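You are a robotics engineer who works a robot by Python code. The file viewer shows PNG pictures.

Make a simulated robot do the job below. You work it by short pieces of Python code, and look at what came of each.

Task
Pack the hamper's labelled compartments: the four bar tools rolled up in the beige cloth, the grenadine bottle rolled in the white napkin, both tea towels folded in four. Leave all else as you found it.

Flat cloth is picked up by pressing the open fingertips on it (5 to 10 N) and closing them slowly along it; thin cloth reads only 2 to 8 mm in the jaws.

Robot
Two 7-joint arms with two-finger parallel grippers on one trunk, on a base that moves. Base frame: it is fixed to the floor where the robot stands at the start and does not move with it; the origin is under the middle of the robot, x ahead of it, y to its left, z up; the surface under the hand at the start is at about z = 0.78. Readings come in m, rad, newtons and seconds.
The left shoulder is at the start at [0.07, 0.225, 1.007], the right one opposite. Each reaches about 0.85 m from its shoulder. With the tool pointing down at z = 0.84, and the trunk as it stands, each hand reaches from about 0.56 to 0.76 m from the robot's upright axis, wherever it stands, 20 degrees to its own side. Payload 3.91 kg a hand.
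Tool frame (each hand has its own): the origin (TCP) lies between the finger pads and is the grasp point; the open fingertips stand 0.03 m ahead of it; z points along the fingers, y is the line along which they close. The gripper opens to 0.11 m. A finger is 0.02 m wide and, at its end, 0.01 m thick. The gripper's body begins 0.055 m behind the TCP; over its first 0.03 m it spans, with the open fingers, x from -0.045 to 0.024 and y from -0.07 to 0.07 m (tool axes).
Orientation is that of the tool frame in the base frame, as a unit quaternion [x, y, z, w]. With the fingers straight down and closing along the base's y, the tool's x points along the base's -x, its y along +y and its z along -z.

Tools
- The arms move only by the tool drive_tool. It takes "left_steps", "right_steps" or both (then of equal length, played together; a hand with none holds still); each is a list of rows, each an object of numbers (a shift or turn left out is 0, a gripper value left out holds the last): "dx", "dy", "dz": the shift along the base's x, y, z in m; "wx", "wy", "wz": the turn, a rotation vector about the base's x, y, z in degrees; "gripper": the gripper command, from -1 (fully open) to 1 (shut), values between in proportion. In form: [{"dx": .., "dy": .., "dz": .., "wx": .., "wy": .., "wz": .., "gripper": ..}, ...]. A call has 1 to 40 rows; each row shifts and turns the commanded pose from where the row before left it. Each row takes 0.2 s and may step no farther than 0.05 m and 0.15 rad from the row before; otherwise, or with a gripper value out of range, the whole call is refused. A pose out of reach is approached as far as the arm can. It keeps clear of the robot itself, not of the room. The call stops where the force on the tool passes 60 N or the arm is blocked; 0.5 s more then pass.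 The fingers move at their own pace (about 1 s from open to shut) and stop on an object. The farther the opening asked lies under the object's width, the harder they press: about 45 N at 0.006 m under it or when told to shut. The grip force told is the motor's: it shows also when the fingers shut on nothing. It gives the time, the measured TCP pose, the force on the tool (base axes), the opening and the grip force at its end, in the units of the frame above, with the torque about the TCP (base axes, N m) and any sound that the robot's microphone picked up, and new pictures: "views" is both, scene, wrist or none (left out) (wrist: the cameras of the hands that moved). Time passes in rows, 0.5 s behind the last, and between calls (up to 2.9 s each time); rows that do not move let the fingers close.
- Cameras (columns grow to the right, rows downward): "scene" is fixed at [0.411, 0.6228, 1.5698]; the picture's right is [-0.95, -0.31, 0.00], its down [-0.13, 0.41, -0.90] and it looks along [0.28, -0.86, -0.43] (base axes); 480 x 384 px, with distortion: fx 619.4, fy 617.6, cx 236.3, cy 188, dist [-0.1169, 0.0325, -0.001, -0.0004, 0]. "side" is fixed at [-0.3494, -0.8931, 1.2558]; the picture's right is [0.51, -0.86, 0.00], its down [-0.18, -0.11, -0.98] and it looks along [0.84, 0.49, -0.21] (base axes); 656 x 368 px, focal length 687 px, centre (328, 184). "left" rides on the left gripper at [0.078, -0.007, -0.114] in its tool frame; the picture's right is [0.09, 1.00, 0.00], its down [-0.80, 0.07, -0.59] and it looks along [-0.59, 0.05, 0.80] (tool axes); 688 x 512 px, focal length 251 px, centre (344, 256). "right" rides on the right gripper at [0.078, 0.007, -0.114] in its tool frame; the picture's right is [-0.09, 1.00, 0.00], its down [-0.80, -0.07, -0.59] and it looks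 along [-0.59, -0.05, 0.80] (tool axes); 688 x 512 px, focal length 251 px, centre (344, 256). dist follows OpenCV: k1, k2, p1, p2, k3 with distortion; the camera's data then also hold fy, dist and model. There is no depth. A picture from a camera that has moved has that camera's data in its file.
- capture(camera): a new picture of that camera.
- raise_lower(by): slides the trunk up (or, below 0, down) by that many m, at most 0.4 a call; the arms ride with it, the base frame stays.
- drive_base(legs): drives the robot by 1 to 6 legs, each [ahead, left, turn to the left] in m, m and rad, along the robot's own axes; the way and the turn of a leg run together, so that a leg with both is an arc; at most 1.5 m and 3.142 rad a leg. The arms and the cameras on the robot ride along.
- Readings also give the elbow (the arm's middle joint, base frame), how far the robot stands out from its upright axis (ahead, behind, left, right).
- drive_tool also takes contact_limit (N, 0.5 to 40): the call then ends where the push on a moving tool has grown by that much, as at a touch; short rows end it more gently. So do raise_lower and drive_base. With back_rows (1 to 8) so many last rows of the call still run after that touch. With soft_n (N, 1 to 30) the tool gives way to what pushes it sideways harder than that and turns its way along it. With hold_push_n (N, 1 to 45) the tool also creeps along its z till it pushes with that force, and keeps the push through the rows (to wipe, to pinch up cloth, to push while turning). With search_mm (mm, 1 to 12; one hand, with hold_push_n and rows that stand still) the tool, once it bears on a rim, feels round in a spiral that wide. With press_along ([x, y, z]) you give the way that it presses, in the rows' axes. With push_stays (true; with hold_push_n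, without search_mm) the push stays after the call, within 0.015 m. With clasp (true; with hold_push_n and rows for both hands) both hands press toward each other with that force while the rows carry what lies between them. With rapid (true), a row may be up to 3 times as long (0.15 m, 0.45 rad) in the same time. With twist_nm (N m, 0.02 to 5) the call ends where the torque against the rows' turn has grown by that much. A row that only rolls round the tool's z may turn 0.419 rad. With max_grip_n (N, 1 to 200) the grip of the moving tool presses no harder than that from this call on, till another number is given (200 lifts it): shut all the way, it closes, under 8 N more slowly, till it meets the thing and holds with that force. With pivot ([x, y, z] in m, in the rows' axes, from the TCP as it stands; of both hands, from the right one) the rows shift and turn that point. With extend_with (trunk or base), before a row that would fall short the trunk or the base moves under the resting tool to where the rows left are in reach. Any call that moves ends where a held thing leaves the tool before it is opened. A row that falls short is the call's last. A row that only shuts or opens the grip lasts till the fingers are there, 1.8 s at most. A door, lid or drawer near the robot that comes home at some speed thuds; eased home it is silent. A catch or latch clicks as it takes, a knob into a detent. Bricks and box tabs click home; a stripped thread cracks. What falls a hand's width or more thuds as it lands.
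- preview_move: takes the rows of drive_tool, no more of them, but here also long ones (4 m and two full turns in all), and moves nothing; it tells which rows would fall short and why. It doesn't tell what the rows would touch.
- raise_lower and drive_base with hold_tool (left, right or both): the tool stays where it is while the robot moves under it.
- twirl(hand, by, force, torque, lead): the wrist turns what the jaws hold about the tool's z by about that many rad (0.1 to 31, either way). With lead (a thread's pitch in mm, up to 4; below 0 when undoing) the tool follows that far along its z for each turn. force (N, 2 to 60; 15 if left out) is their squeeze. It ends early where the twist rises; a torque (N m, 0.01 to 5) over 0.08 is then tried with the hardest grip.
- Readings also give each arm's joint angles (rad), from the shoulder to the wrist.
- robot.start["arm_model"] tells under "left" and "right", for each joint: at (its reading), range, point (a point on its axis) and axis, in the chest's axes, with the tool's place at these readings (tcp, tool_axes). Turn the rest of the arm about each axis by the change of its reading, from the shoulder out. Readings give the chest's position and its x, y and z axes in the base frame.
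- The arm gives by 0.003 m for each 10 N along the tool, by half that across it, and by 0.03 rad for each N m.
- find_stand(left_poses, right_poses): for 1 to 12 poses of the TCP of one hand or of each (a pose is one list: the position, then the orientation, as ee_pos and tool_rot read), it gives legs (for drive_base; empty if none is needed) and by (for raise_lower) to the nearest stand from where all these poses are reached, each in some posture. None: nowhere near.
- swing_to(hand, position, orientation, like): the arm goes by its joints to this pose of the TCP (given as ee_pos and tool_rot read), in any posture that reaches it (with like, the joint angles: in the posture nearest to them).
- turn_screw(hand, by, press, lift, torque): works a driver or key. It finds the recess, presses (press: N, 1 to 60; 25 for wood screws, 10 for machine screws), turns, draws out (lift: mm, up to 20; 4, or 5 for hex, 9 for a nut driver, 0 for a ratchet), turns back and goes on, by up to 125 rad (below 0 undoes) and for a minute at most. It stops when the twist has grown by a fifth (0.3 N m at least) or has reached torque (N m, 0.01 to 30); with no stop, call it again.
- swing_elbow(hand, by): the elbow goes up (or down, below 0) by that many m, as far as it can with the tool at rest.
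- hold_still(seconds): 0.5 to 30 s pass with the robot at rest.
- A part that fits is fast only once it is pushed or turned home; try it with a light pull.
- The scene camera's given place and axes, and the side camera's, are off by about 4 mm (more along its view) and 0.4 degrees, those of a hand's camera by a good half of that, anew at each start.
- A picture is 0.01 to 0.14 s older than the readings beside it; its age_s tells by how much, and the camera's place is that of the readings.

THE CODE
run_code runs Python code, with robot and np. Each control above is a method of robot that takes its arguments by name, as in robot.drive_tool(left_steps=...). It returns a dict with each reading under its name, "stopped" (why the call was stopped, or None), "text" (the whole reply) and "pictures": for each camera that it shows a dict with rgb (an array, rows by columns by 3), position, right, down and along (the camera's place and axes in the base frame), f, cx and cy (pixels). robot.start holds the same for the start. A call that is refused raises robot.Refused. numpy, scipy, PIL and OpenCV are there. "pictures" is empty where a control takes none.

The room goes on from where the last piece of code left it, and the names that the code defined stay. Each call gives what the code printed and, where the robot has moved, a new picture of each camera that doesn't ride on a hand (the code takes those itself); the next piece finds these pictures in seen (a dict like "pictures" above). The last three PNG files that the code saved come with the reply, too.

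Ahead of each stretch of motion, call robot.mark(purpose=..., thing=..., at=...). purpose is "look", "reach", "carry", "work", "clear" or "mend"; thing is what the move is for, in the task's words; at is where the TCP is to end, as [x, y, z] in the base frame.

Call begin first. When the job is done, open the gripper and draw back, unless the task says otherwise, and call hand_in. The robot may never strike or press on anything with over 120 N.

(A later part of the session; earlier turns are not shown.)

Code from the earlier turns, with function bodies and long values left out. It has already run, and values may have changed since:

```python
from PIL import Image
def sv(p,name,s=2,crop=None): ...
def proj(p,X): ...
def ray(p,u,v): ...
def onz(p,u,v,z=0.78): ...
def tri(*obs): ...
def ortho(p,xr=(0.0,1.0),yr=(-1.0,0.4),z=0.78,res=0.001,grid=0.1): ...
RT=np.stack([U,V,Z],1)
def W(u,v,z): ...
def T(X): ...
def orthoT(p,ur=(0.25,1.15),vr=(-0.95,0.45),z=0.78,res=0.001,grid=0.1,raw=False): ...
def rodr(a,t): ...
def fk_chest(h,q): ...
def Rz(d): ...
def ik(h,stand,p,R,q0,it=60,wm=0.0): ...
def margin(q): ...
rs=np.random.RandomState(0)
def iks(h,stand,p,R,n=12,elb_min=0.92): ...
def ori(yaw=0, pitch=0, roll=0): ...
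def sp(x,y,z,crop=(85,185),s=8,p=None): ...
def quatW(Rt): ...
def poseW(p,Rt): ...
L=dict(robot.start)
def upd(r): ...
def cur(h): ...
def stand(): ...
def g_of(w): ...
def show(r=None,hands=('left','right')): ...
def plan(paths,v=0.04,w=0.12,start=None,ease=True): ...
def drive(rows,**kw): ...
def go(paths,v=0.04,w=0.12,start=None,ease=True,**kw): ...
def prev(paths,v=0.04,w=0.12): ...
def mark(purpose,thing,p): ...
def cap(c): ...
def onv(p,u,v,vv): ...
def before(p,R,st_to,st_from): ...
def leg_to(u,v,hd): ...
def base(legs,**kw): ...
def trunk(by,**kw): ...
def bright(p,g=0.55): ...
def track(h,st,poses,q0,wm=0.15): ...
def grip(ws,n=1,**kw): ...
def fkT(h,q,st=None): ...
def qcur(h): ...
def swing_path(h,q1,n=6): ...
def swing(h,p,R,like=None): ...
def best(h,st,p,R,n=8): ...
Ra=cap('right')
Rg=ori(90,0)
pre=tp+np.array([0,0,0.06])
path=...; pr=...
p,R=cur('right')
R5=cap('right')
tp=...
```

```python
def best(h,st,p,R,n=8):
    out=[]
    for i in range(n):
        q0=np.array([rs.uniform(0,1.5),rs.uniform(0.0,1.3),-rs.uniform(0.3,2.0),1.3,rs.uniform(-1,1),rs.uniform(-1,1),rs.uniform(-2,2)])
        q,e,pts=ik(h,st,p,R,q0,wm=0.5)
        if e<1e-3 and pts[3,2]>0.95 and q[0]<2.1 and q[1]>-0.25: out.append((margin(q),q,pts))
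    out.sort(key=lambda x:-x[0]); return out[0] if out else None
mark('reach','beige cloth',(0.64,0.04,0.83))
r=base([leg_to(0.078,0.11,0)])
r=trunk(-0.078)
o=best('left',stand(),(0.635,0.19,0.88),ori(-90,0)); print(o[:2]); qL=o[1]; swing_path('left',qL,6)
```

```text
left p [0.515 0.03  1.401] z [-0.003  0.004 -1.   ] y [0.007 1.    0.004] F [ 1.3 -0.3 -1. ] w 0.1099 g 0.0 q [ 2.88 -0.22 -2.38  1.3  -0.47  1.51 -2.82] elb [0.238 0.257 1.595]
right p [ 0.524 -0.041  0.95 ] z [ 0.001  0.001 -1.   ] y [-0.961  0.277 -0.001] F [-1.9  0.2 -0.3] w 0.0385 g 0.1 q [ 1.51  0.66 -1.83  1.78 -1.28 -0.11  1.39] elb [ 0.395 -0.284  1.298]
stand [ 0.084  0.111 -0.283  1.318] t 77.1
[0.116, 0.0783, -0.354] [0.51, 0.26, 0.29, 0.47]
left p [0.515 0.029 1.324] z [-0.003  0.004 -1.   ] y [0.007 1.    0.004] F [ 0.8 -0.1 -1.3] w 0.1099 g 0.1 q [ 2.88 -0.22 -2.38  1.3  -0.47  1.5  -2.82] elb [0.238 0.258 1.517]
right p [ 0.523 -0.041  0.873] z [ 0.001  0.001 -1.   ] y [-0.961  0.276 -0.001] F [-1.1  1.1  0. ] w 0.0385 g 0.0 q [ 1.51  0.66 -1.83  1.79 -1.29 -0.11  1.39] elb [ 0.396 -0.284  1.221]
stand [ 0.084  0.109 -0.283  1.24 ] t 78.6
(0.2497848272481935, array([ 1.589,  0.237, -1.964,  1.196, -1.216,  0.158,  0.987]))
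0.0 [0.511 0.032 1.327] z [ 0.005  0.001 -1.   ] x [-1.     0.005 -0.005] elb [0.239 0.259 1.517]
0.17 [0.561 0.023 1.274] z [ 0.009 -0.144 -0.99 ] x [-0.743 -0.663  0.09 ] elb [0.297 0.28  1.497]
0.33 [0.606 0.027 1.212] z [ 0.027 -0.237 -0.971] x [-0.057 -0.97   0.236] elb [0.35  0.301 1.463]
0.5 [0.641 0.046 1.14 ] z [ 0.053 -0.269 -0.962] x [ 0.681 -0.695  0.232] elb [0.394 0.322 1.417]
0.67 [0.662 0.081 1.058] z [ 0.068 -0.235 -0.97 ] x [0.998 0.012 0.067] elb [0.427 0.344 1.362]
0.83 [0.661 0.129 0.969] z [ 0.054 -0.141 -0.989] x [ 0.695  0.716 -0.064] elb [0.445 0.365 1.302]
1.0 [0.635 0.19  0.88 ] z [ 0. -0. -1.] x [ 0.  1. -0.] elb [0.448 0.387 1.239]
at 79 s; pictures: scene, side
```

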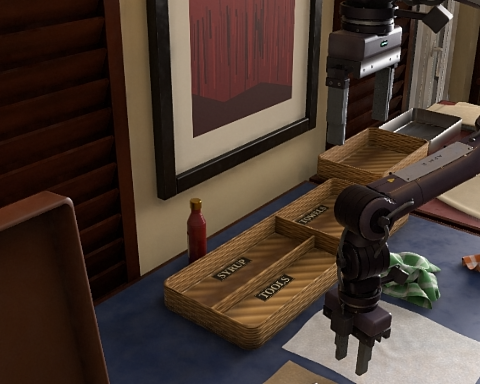

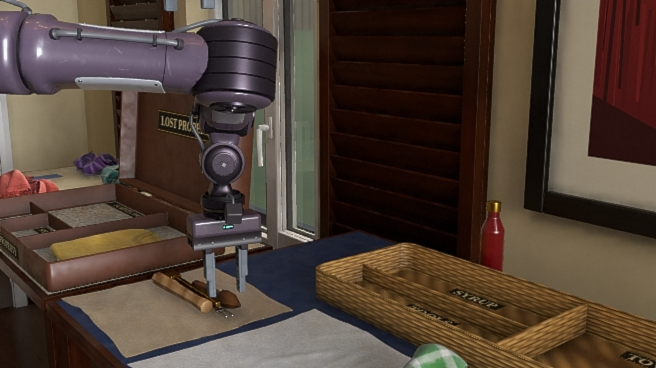

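```python
mark('reach','beige cloth',(0.64,0.185,0.83))
try:
    r=swing('left',(0.63,0.19,0.89),ori(-90,0),qL)
except robot.Refused as e: print('refused',e)
else:
    path={'left':[((0.640,0.187,0.85),ori(-90,0),0.028)],'right':[((0.632,0.032,0.85),ori(90,0),0.028)]}
    pr=prev(path)
    if 'every row' in pr['text']: r=go(path)
    La=cap('left'); Ra=cap('right')
    sv(bright(La,0.7),'a.png',2)
    im=Image.new('RGB',(1400,620)); im.paste(orthoT(La,(0.46,0.72),(0.0,0.28),z=0.782,res=0.00042,grid=0.02),(0,0)); im.paste(orthoT(Ra,(0.46,0.72),(-0.07,0.21),z=0.782,res=0.00042,grid=0.02),(700,0)); im.save('b.png')
```

```text
left p [0.631 0.189 0.89 ] z [-0.004 -0.002 -1.   ] y [ 1.     0.001 -0.004] F [0.2 1.8 0.4] w 0.1099 g 0.0 q [ 1.62  0.27 -1.95  1.26 -1.23  0.15  1.02] elb [0.446 0.395 1.246]
stand [ 0.086  0.11  -0.283  1.24 ] t 83.5
rows 6
every row is in reach
left p [0.638 0.188 0.851] z [ 0.001  0.002 -1.   ] y [1.    0.001 0.001] F [ 2.4 -0.4 -1.3] w 0.0276 g 0.1 q [ 1.54  0.22 -1.98  1.16 -1.18  0.13  0.98] elb [0.448 0.381 1.223]
right p [0.632 0.031 0.849] z [ 0.004 -0.001 -1.   ] y [-1.    -0.001 -0.004] F [-1.6  1.2  0.4] w 0.0283 g 0.0 q [ 1.48  0.24 -1.87  1.16 -1.23  0.04  0.94] elb [ 0.441 -0.169  1.208]
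stand [ 0.086  0.111 -0.283  1.24 ] t 85.8
  >> left joints allow a turn about the tool's z of: [4.363, -2.269] | right joints allow a turn about the tool's z of: [2.269, -4.363]
at 86 s; pictures: scene, side, a.png, b.png
```

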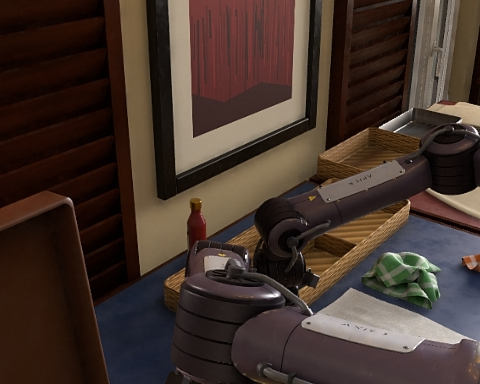

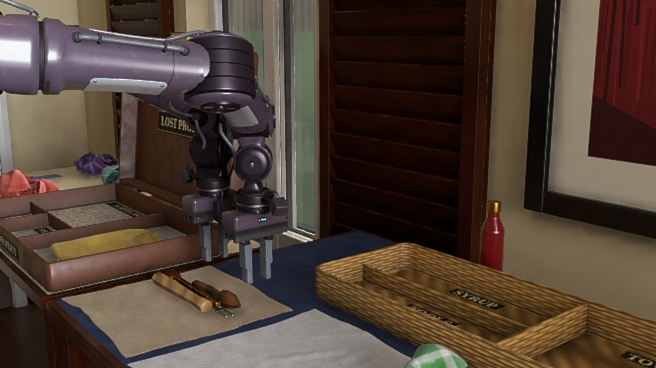

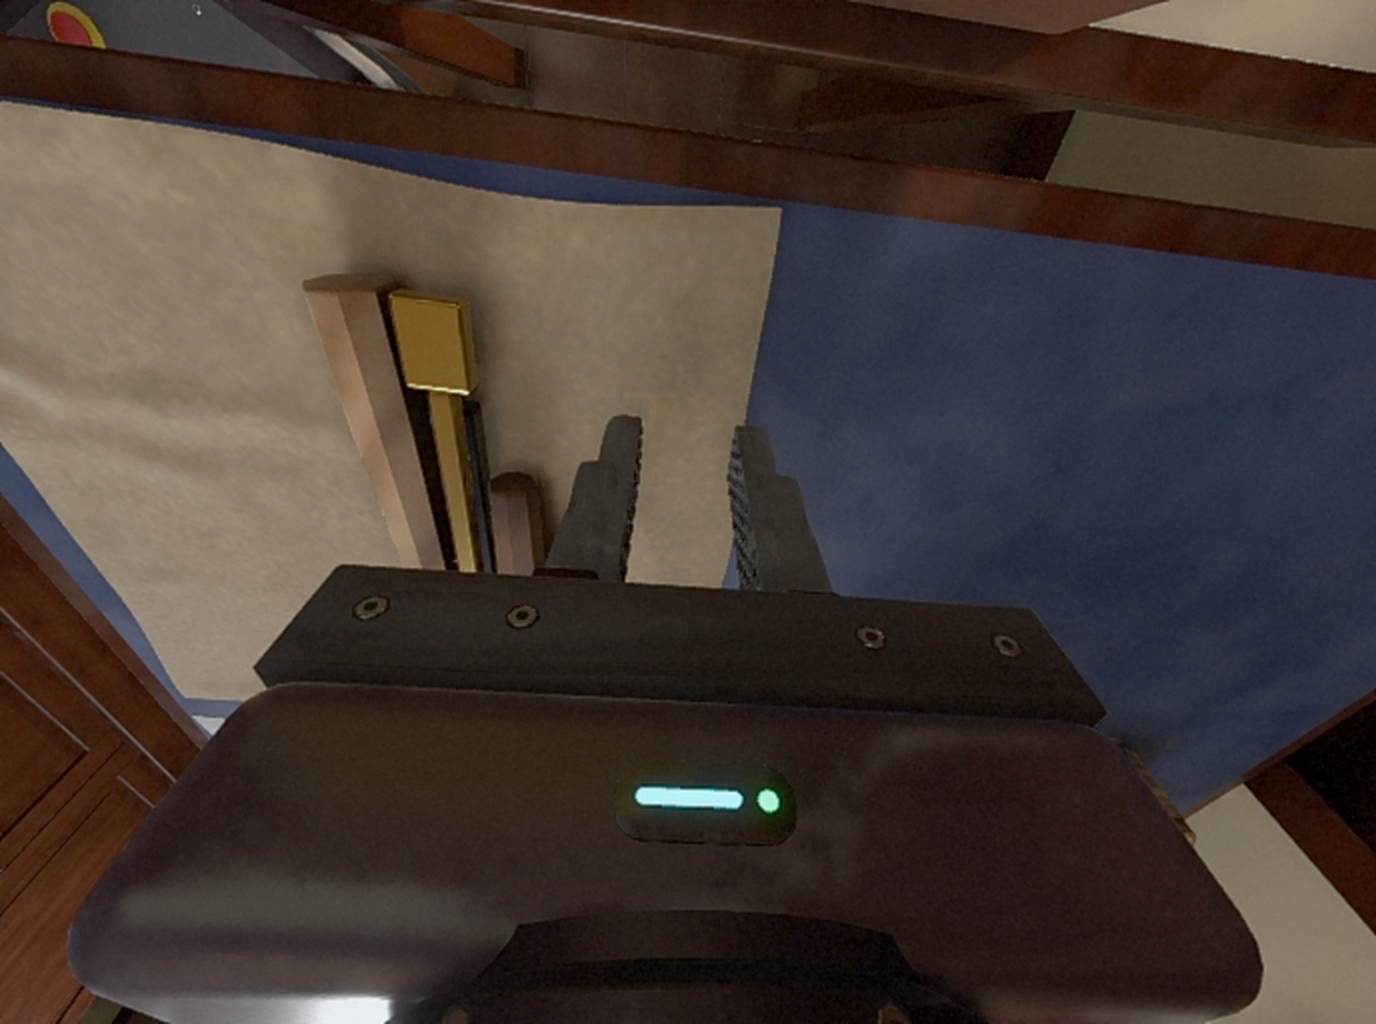

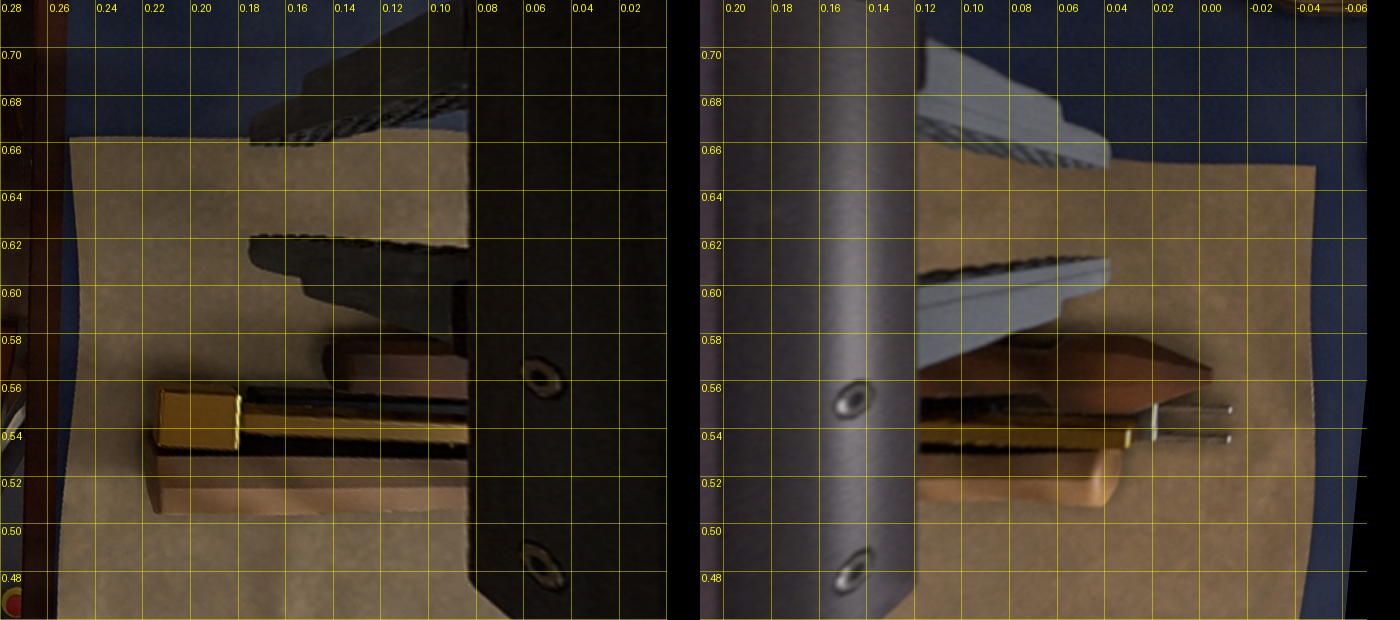

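```python
def pinch(shift,w0,push=7,step=0.004,pre=2,post=2,**kw):
    """shift: {hand: table-frame shift of the TCP over the closing}"""
    ws=list(np.arange(w0-step,0.0119,-step))+[0.0]; n=len(ws); rows={}
    for h,s in shift.items():
        s=RT@np.asarray(s,float); rr=[{'dx':0.0}]*pre; last=w0
        for w in ws:
            d=s*(last-w)/w0; last=w
            rr=rr+[{'dx':float(d[0]),'dy':float(d[1]),'dz':float(d[2]),'gripper':g_of(w)}]
        rows[h]=rr+[{'dx':0.0}]*post
    r=drive(rows,hold_push_n=push,**kw); show(r,tuple(shift)); return r
r=go({'left':[((0.642,0.18,0.8135),ori(-90,0))],'right':[((0.632,0.03,0.8135),ori(90,0))]},v=0.012)
mark('work','beige cloth',(0.62,0.03,0.812))
r=pinch({'left':(-0.011,0,0),'right':(-0.011,0,0)},0.028,max_grip_n=25)
def views(hs=('left','right'),g=0.7,name='a.png',crop=(0,0,688,330),s=2):
    ims=[]; out={}
    for h in hs:
        p=cap(h); out[h]=p; ims.append(Image.fromarray(bright(p,g)).crop(crop).resize((int((crop[2]-crop[0])*s),int((crop[3]-crop[1])*s)),Image.LANCZOS))
    im=Image.new('RGB',(ims[0].width,sum(i.height for i in ims)))
    for k,i in enumerate(ims): im.paste(i,(0,k*ims[0].height))
    im.save(name); return out
Wv=views(); sv(bright(cap('side'),0.8),'b.png',5,(60,220,340,368))
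```

```text
left p [0.643 0.18  0.814] z [-0.003 -0.    -1.   ] y [ 1.     0.001 -0.003] F [1.7 1.6 3.1] w 0.0276 g 0.1 q [ 1.47  0.15 -2.    1.03 -1.13  0.13  0.94] elb [0.448 0.36  1.2  ]
right p [0.632 0.03  0.813] z [-0.003 -0.005 -1.   ] y [-1.    -0.001  0.003] F [-0.9  1.8  0. ] w 0.0283 g 0.1 q [ 1.42  0.2  -1.9   1.06 -1.18  0.04  0.89] elb [ 0.441 -0.157  1.188]
stand [ 0.086  0.111 -0.283  1.24 ] t 87.5
  >> left joints allow a turn about the tool's z of: [4.363, -2.443] | right joints allow a turn about the tool's z of: [2.443, -4.363]
left p [0.632 0.179 0.812] z [ 0.008  0.001 -1.   ] y [1.    0.001 0.008] F [ 3.5 -1.3  6.6] w 0.0021 g 27.4 q [ 1.46  0.18 -2.    1.09 -1.12  0.09  0.97] elb [0.447 0.368 1.199]
right p [0.623 0.031 0.811] z [ 0.005  0.004 -1.   ] y [-1.     0.002 -0.005] F [1.3 1.6 8.4] w 0.0021 g 27.3 q [ 1.41  0.23 -1.89  1.12 -1.18  0.    0.92] elb [ 0.439 -0.166  1.186]
stand [ 0.085  0.111 -0.283  1.24 ] t 90.0
  >> left joints allow a turn about the tool's z of: [4.363, -2.443] | right joints allow a turn about the tool's z of: [2.269, -4.363]
at 90 s; pictures: scene, side, a.png, b.png
```

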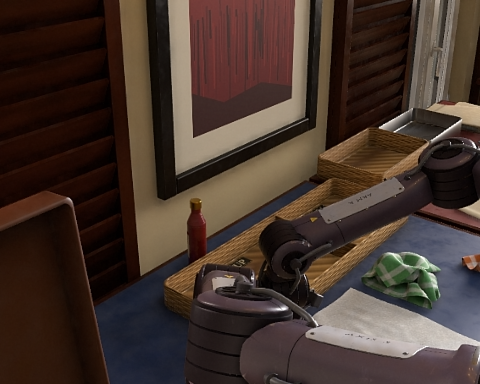

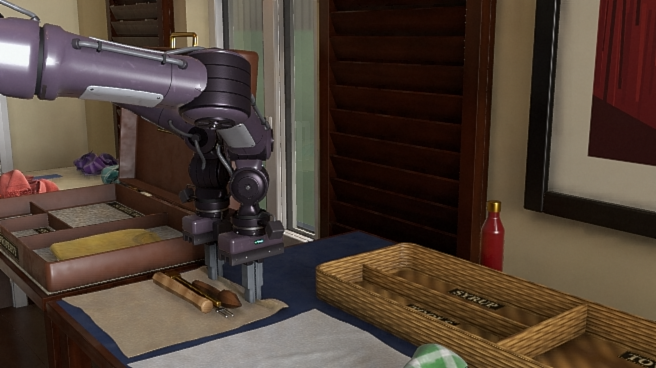

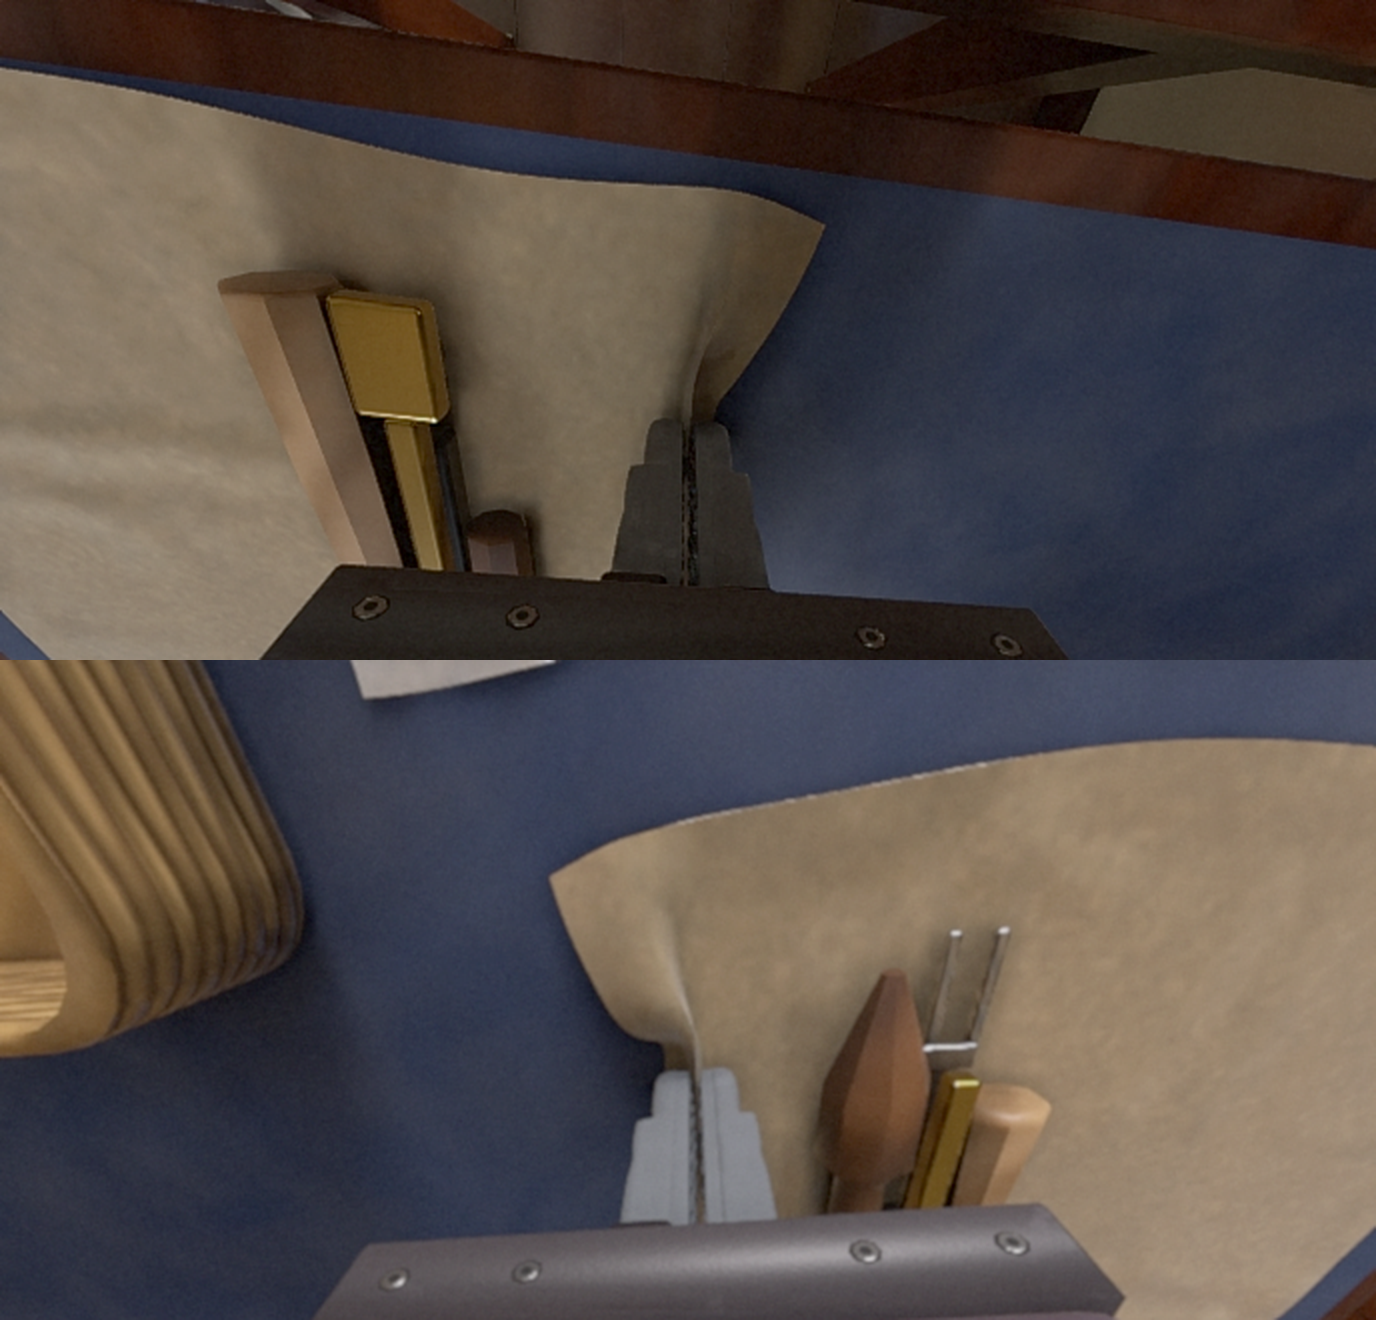

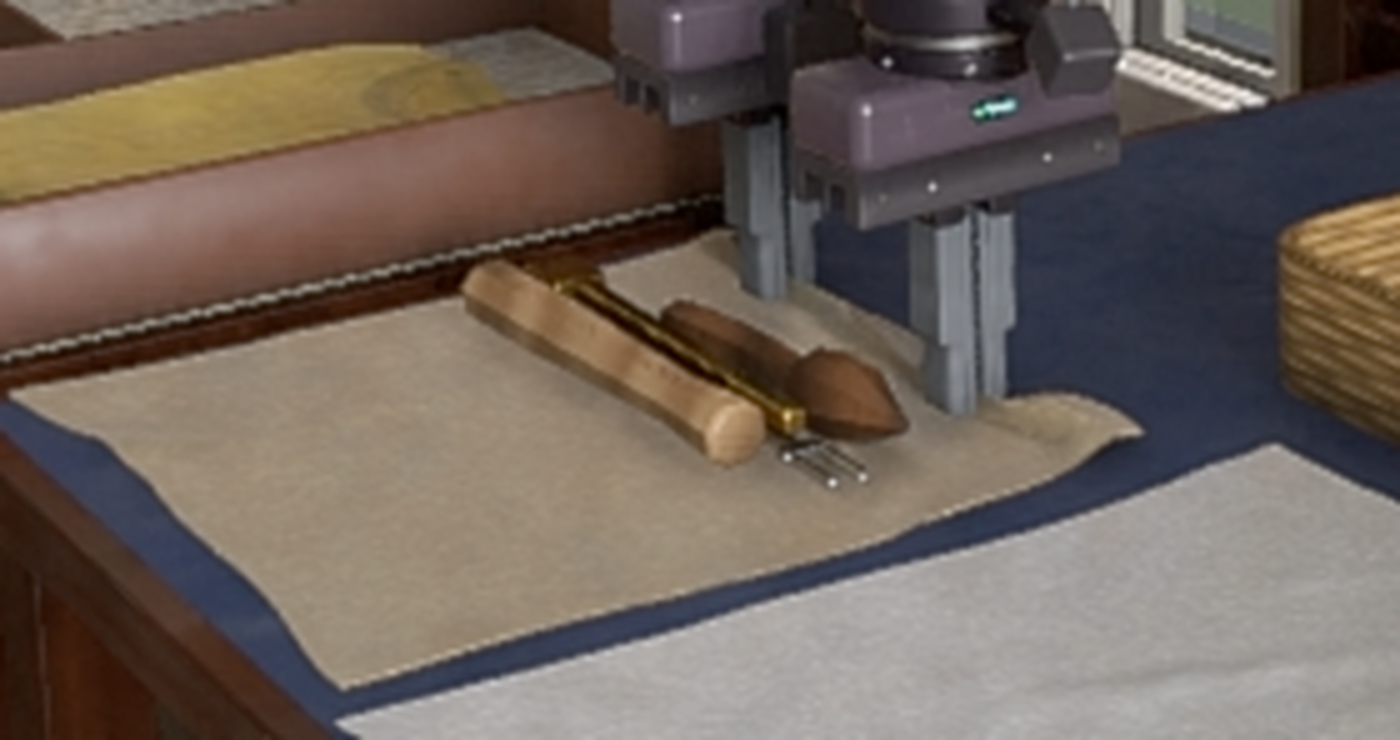

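```python
YAW={'left':-90,'right':90}
def tipwp(h,u,v,z,pit,w=None,sl=1,yaw=None,roll=0):
    R=ori(YAW[h] if yaw is None else yaw,pit,roll); return (np.array([u,v,z])-0.03*R[:,2],R,w,sl)
def tip(h):
    p,R=cur(h); return p+0.03*R[:,2]
VV={'left':0.178,'right':0.032}; DU={'left':0.009,'right':0.0}
seq=[(0.612,0.810,8),(0.585,0.828,20),(0.555,0.829,32),(0.512,0.823,45)]
path={h:[tipwp(h,u+DU[h],VV[h],z,p) for u,z,p in seq] for h in VV}
mark('work','beige cloth',path['right'][-1][0])
pr=prev(path,v=0.013)
if 'every row' in pr['text']: r=go(path,v=0.013)
Wv=views(); sv(bright(cap('side'),0.8),'b.png',5,(60,220,340,368))
```

```text
rows 14
every row is in reach
left p [0.499 0.179 0.841] z [ 0.704 -0.002 -0.71 ] y [ 0.71  -0.003  0.704] F [-2.5 -0.9 -2.4] w 0.0021 g 27.7 q [ 1.41  0.35 -2.13  2.01 -1.12 -1.18  1.65] elb [0.434 0.422 1.182]
right p [0.49  0.03  0.841] z [ 0.7   -0.005 -0.714] y [-0.714  0.    -0.7  ] F [-2.7  2.  -0.8] w 0.0021 g 27.7 q [ 1.32  0.46 -2.05  2.05 -1.08 -1.24  1.5 ] elb [ 0.413 -0.233  1.163]
stand [ 0.084  0.111 -0.283  1.24 ] t 93.2
  >> left joints allow a turn about the tool's z of: [5.236, -5.061] | right joints allow a turn about the tool's z of: [5.061, -5.236]
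at 94 s; pictures: scene, side, a.png, b.png
```

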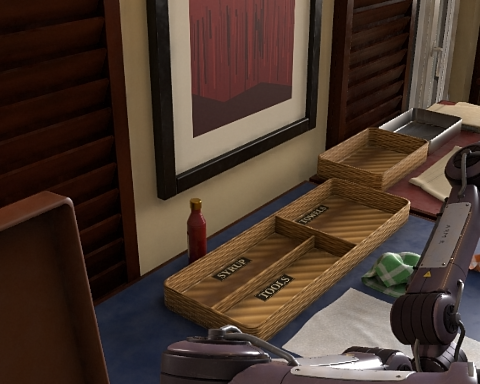

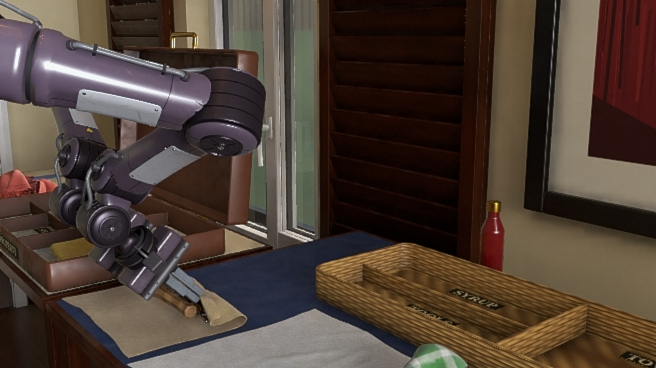

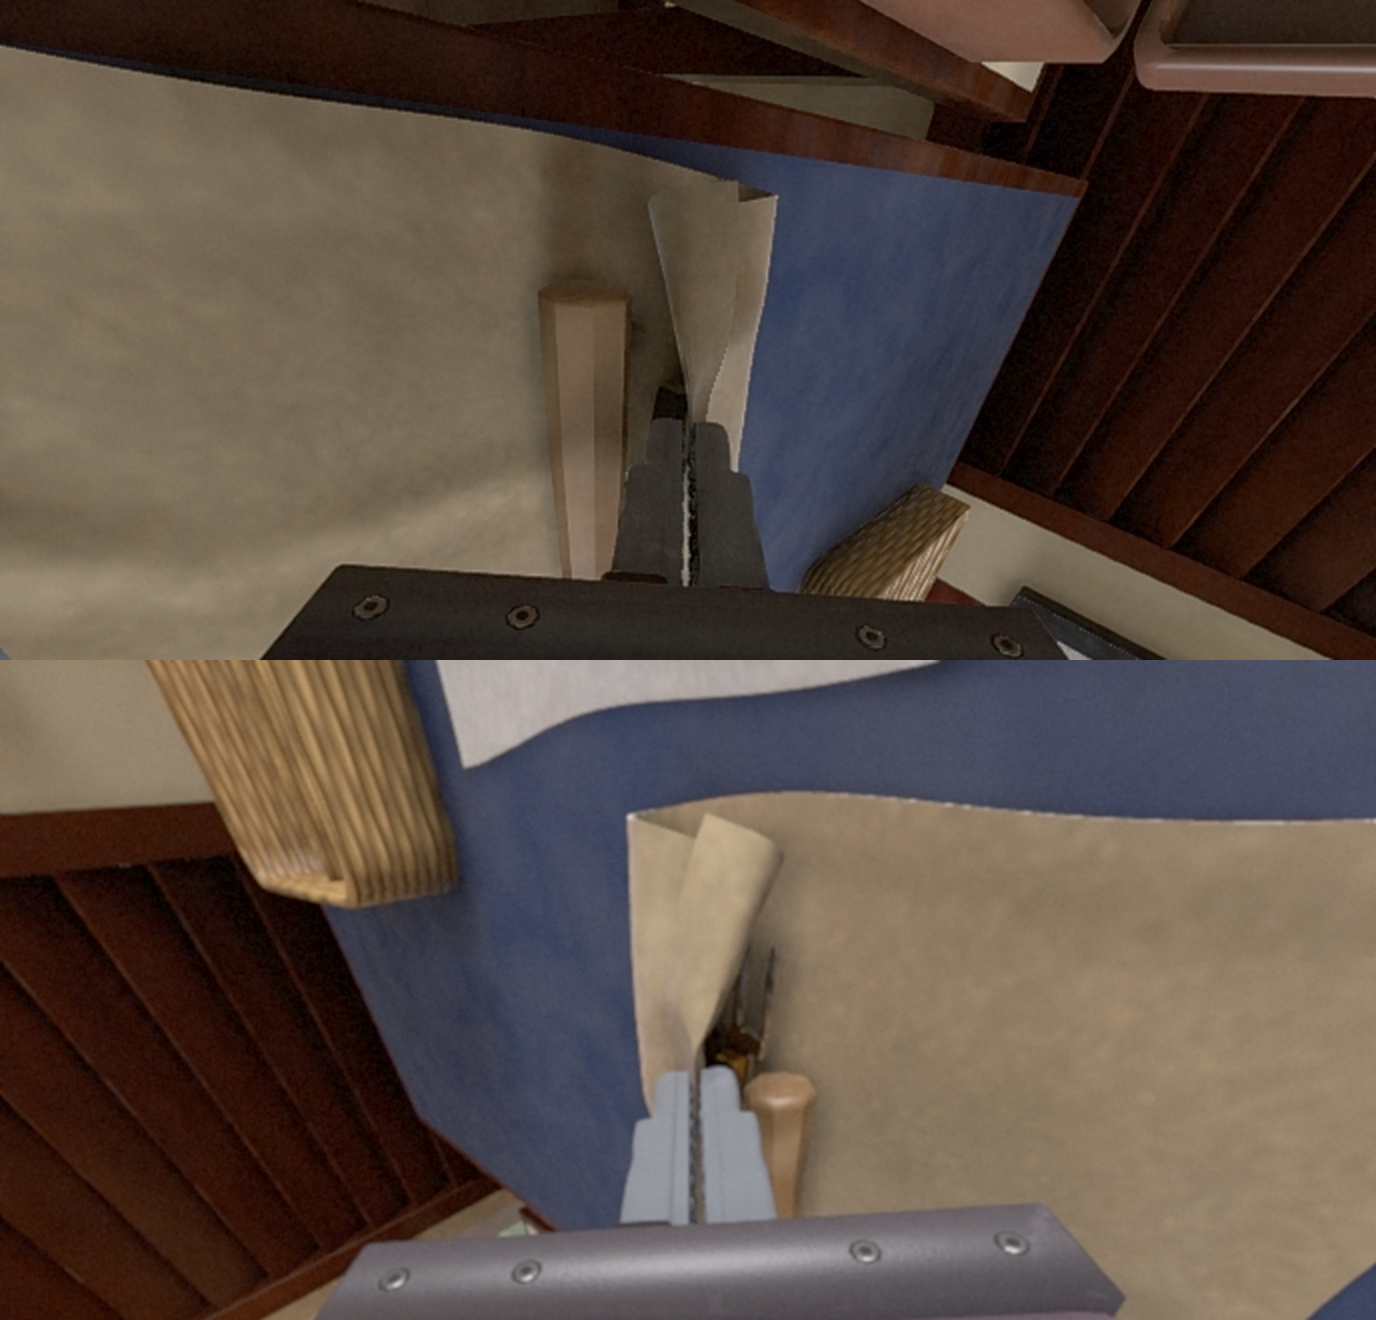

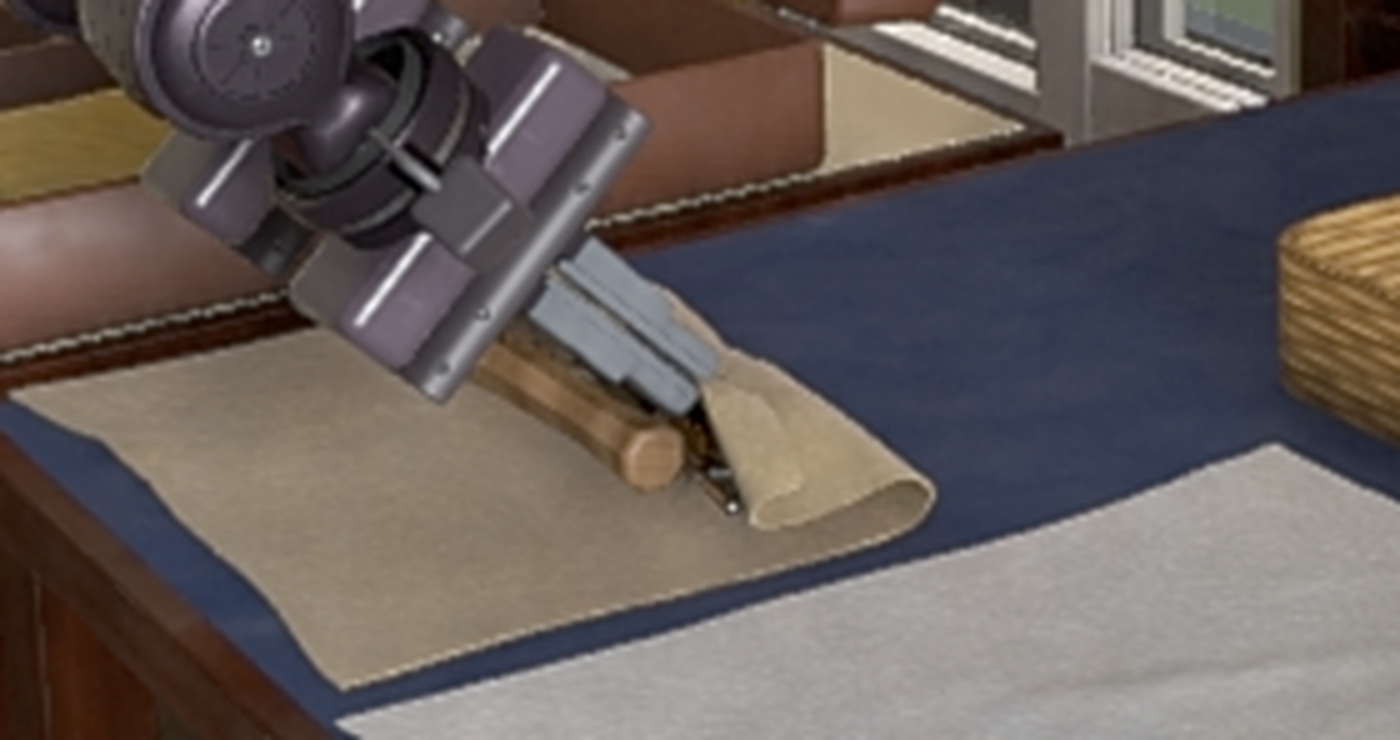

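```python
Sd=cap('side')
def sd(x,y,z,crop=(60,220),s=5,p=None): return T(onz(p or Sd,crop[0]+x/s,crop[1]+y/s,z))
def wv(h,x,y,z,Wd=None):
    Wd=Wd or Wv; y=y-(660 if (h=='right' and len(Wd)>1) else 0); return T(onz(Wd[h],x/2,y/2,z))
def wtri(h,x,y,xs,ys,crop=(60,220),s=5):
    y=y-(660 if (h=='right' and len(Wv)>1) else 0); X,e=tri((Wv[h],x/2,y/2),(Sd,crop[0]+xs/s,crop[1]+ys/s)); return T(X),round(e[0],4)
print('muddler right end',wv('right',782,1088,0.794),wtri('right',782,1088,652,458))
print('muddler left end',wv('left',584,297,0.795))
print('right corner',wtri('right',708,815,805,492),'hem fold',wtri('right',782,855,760,527),'back fold',wtri('right',628,818,930,485))
print('prong',wtri('right',772,950,735,510))
print(tip('left'),tip('right'))
```

```text
muddler right end [0.494 0.031 0.794] (array([0.492, 0.03 , 0.796]), 0.0001)
muddler left end [0.499 0.219 0.795]
right corner (array([ 0.508, -0.044,  0.805]), 0.0012) hem fold (array([ 0.496, -0.034,  0.792]), 0.0003) back fold (array([ 0.554, -0.045,  0.794]), 0.0002)
prong (array([ 0.501, -0.009,  0.788]), 0.0007)
[0.52  0.179 0.82 ] [0.511 0.03  0.82 ]
at 94 s; pictures: none, as the robot has not moved
```

```python
path={h:[tipwp(h,0.478+DU[h],VV[h],0.822,45)] for h in VV}
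mark('work','beige cloth',path['right'][-1][0])
r=go(path,v=0.012)
r=grip({'left':0.018,'right':0.018})
path={h:[tipwp(h,0.455+DU[h],VV[h],0.84,42,0.03),tipwp(h,0.485+DU[h]/2,VV[h],0.865,10,0.075)] for h in VV}
mark('reach','roll of bar tools',path['right'][-1][0])
r=go(path,v=0.02)
Wv=views(); Sd=cap('side'); sv(bright(Sd,0.8),'b.png',5,(60,220,340,368))
```

```text
left p [0.467 0.178 0.844] z [ 0.707 -0.002 -0.708] y [0.708 0.004 0.707] F [-3.2 -0.4  0. ] w 0.0021 g 27.5 q [ 1.17  0.4  -1.92  2.04 -1.44 -1.35  1.78] elb [0.41  0.434 1.123]
right p [0.457 0.033 0.843] z [ 0.706  0.005 -0.708] y [-0.708 -0.002 -0.706] F [-2.9  1.1 -0.6] w 0.0021 g 27.1 q [ 1.13  0.52 -1.91  2.11 -1.2  -1.4   1.48] elb [ 0.389 -0.248  1.119]
stand [ 0.084  0.111 -0.283  1.24 ] t 96.0
  >> left joints allow a turn about the tool's z of: [5.411, -4.014] | right joints allow a turn about the tool's z of: [5.061, -5.236]
left p [0.467 0.179 0.843] z [ 0.707 -0.002 -0.708] y [0.708 0.004 0.707] F [-4.3  0.2  0.2] w 0.0182 g 0.1 q [ 1.18  0.4  -1.94  2.04 -1.43 -1.34  1.78] elb [0.411 0.434 1.126]
right p [0.457 0.032 0.843] z [ 0.706  0.005 -0.708] y [-0.708 -0.002 -0.706] F [-3.2  1.  -0.6] w 0.0182 g 0.0 q [ 1.14  0.52 -1.92  2.11 -1.19 -1.4   1.48] elb [ 0.39  -0.247  1.121]
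stand [ 0.084  0.111 -0.283  1.24 ] t 96.8
  >> left joints allow a turn about the tool's z of: [5.411, -4.014] | right joints allow a turn about the tool's z of: [5.061, -5.236]
left p [0.484 0.178 0.895] z [ 0.173  0.    -0.985] y [ 0.985 -0.001  0.173] F [-0.2 -0.7 -0.5] w 0.0756 g 0.1 q [-0.07 -0.11 -0.31  2.06 -0.55 -1.91 -0.76] elb [0.149 0.297 0.942]
right p [0.48  0.033 0.894] z [ 0.172 -0.004 -0.985] y [-0.985  0.    -0.172] F [-2.1  0.5  0.5] w 0.0731 g 0.1 q [-0.06  0.01 -0.4   2.09 -0.29 -1.89 -0.91] elb [ 0.149 -0.109  0.94 ]
stand [ 0.083  0.111 -0.283  1.24 ] t 101.9
  >> left joints allow a turn about the tool's z of: [0.349, -0.175] | right joints allow a turn about the tool's z of: [0.349, -1.222]
at 102 s; pictures: scene, side, a.png, b.png
```

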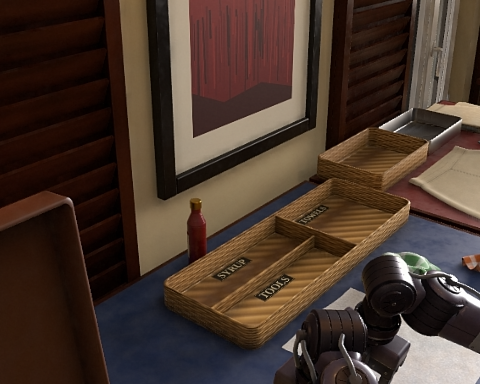

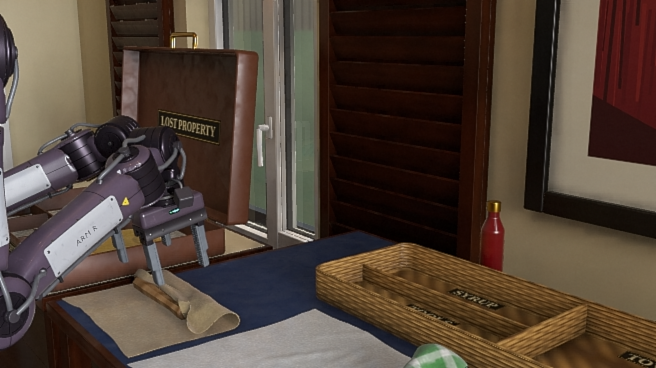

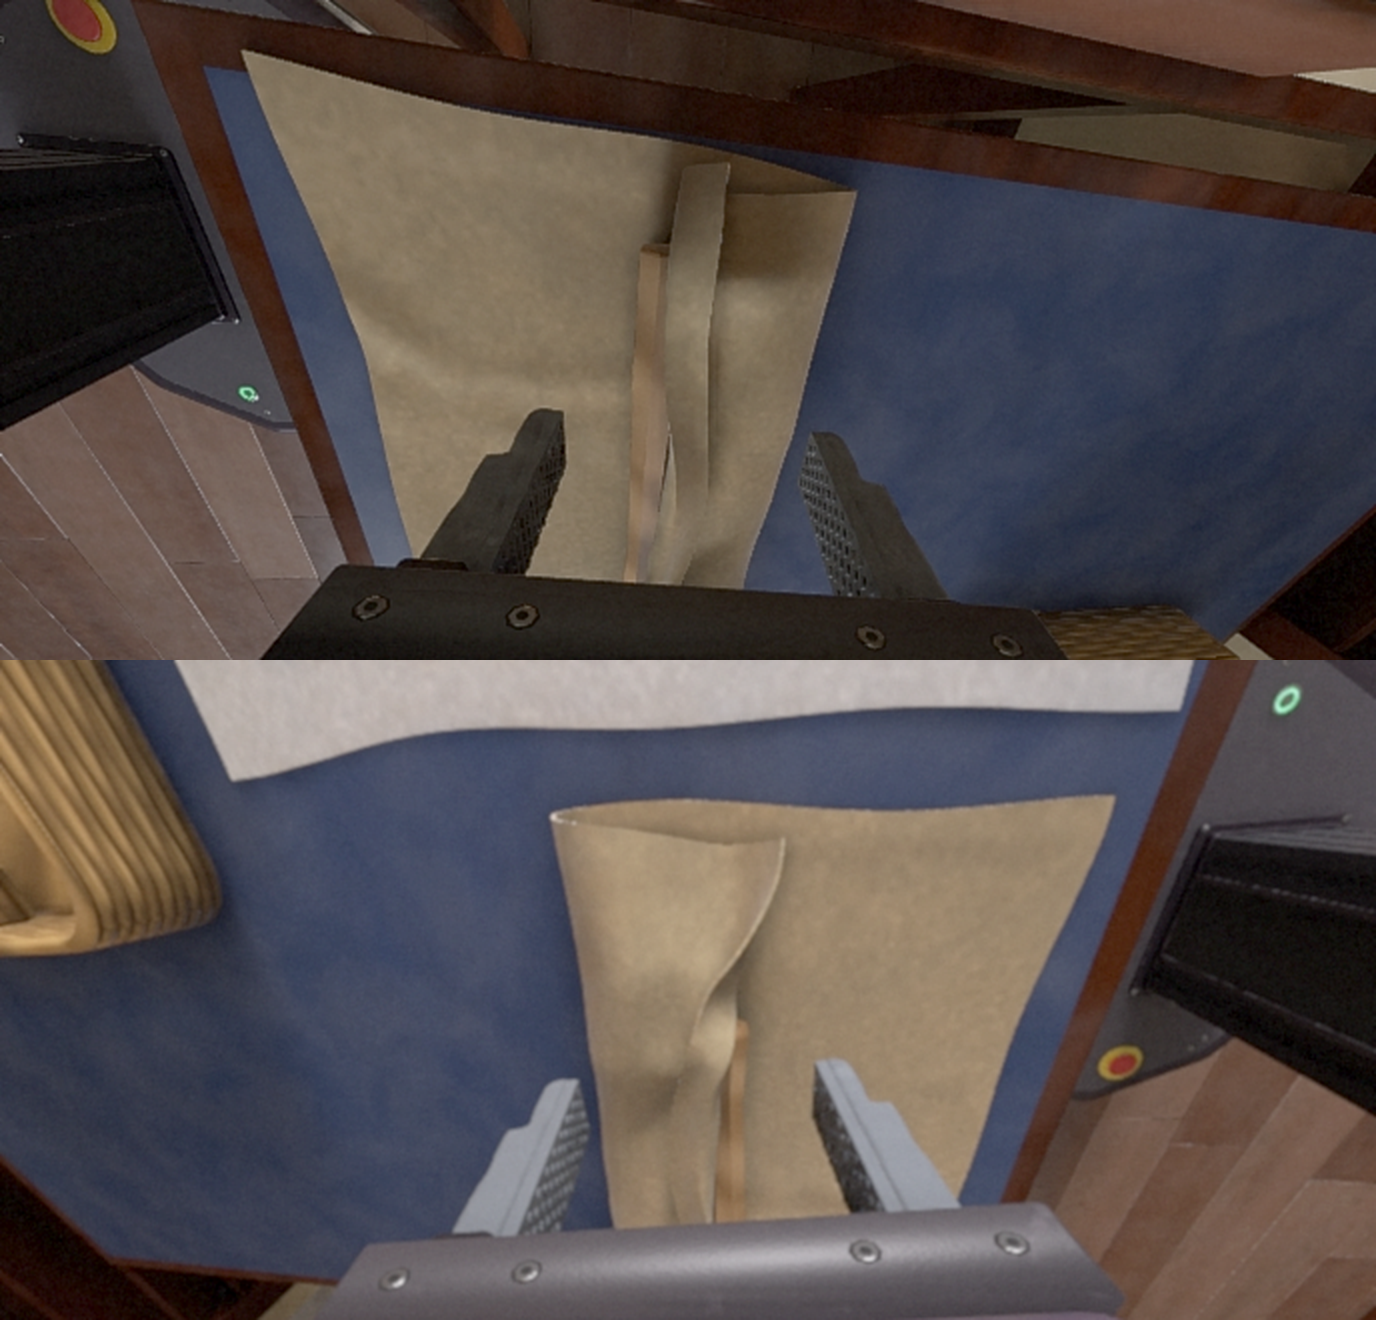

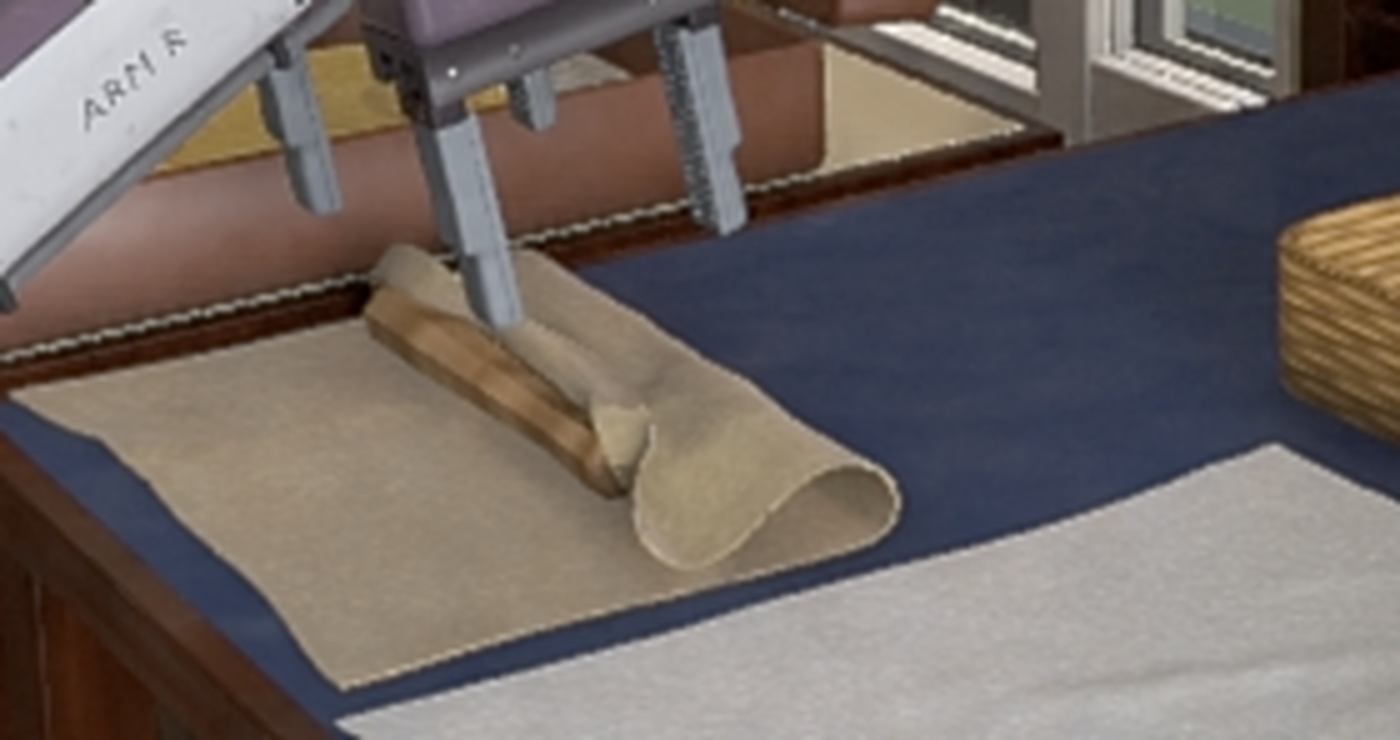

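```python
print('right corner',wtri('right',782,840,652,428),'back fold',wtri('right',553,818,898,490), 'low',wtri('right',730,845,690,568))
print('hem pt at right pinch',wtri('right',693,1045,650,408))
print('muddler right end', wtri('right',746,1028,605,480), wv('right',746,1028,0.794))
print('muddler left end front', wv('left',640,250,0.794),wtri('left',640,250,366,318))
print('left corner',wtri('left',728,165,412,246))
im=Image.new('RGB',(1400,620)); im.paste(orthoT(Wv['left'],(0.34,0.60),(0.0,0.28),z=0.808,res=0.00042,grid=0.02),(0,0)); im.paste(orthoT(Wv['right'],(0.34,0.60),(-0.07,0.21),z=0.808,res=0.00042,grid=0.02),(700,0)); im.save('a.png')
sv(bright(Sd,0.8),'b.png',10,(120,260,260,350))
```

```text
right corner (array([ 0.459, -0.034,  0.836]), 0.0) back fold (array([ 0.542, -0.045,  0.796]), 0.0002) low (array([ 0.476, -0.029,  0.782]), 0.0034)
hem pt at right pinch (array([0.494, 0.035, 0.812]), 0.0002)
muddler right end (array([0.475, 0.036, 0.791]), 0.0014) [0.474 0.035 0.794]
muddler left end front [0.479 0.22  0.794] (array([0.477, 0.221, 0.795]), 0.0023)
left corner (array([0.507, 0.25 , 0.808]), 0.0004)
at 102 s; pictures: a.png, b.png
```

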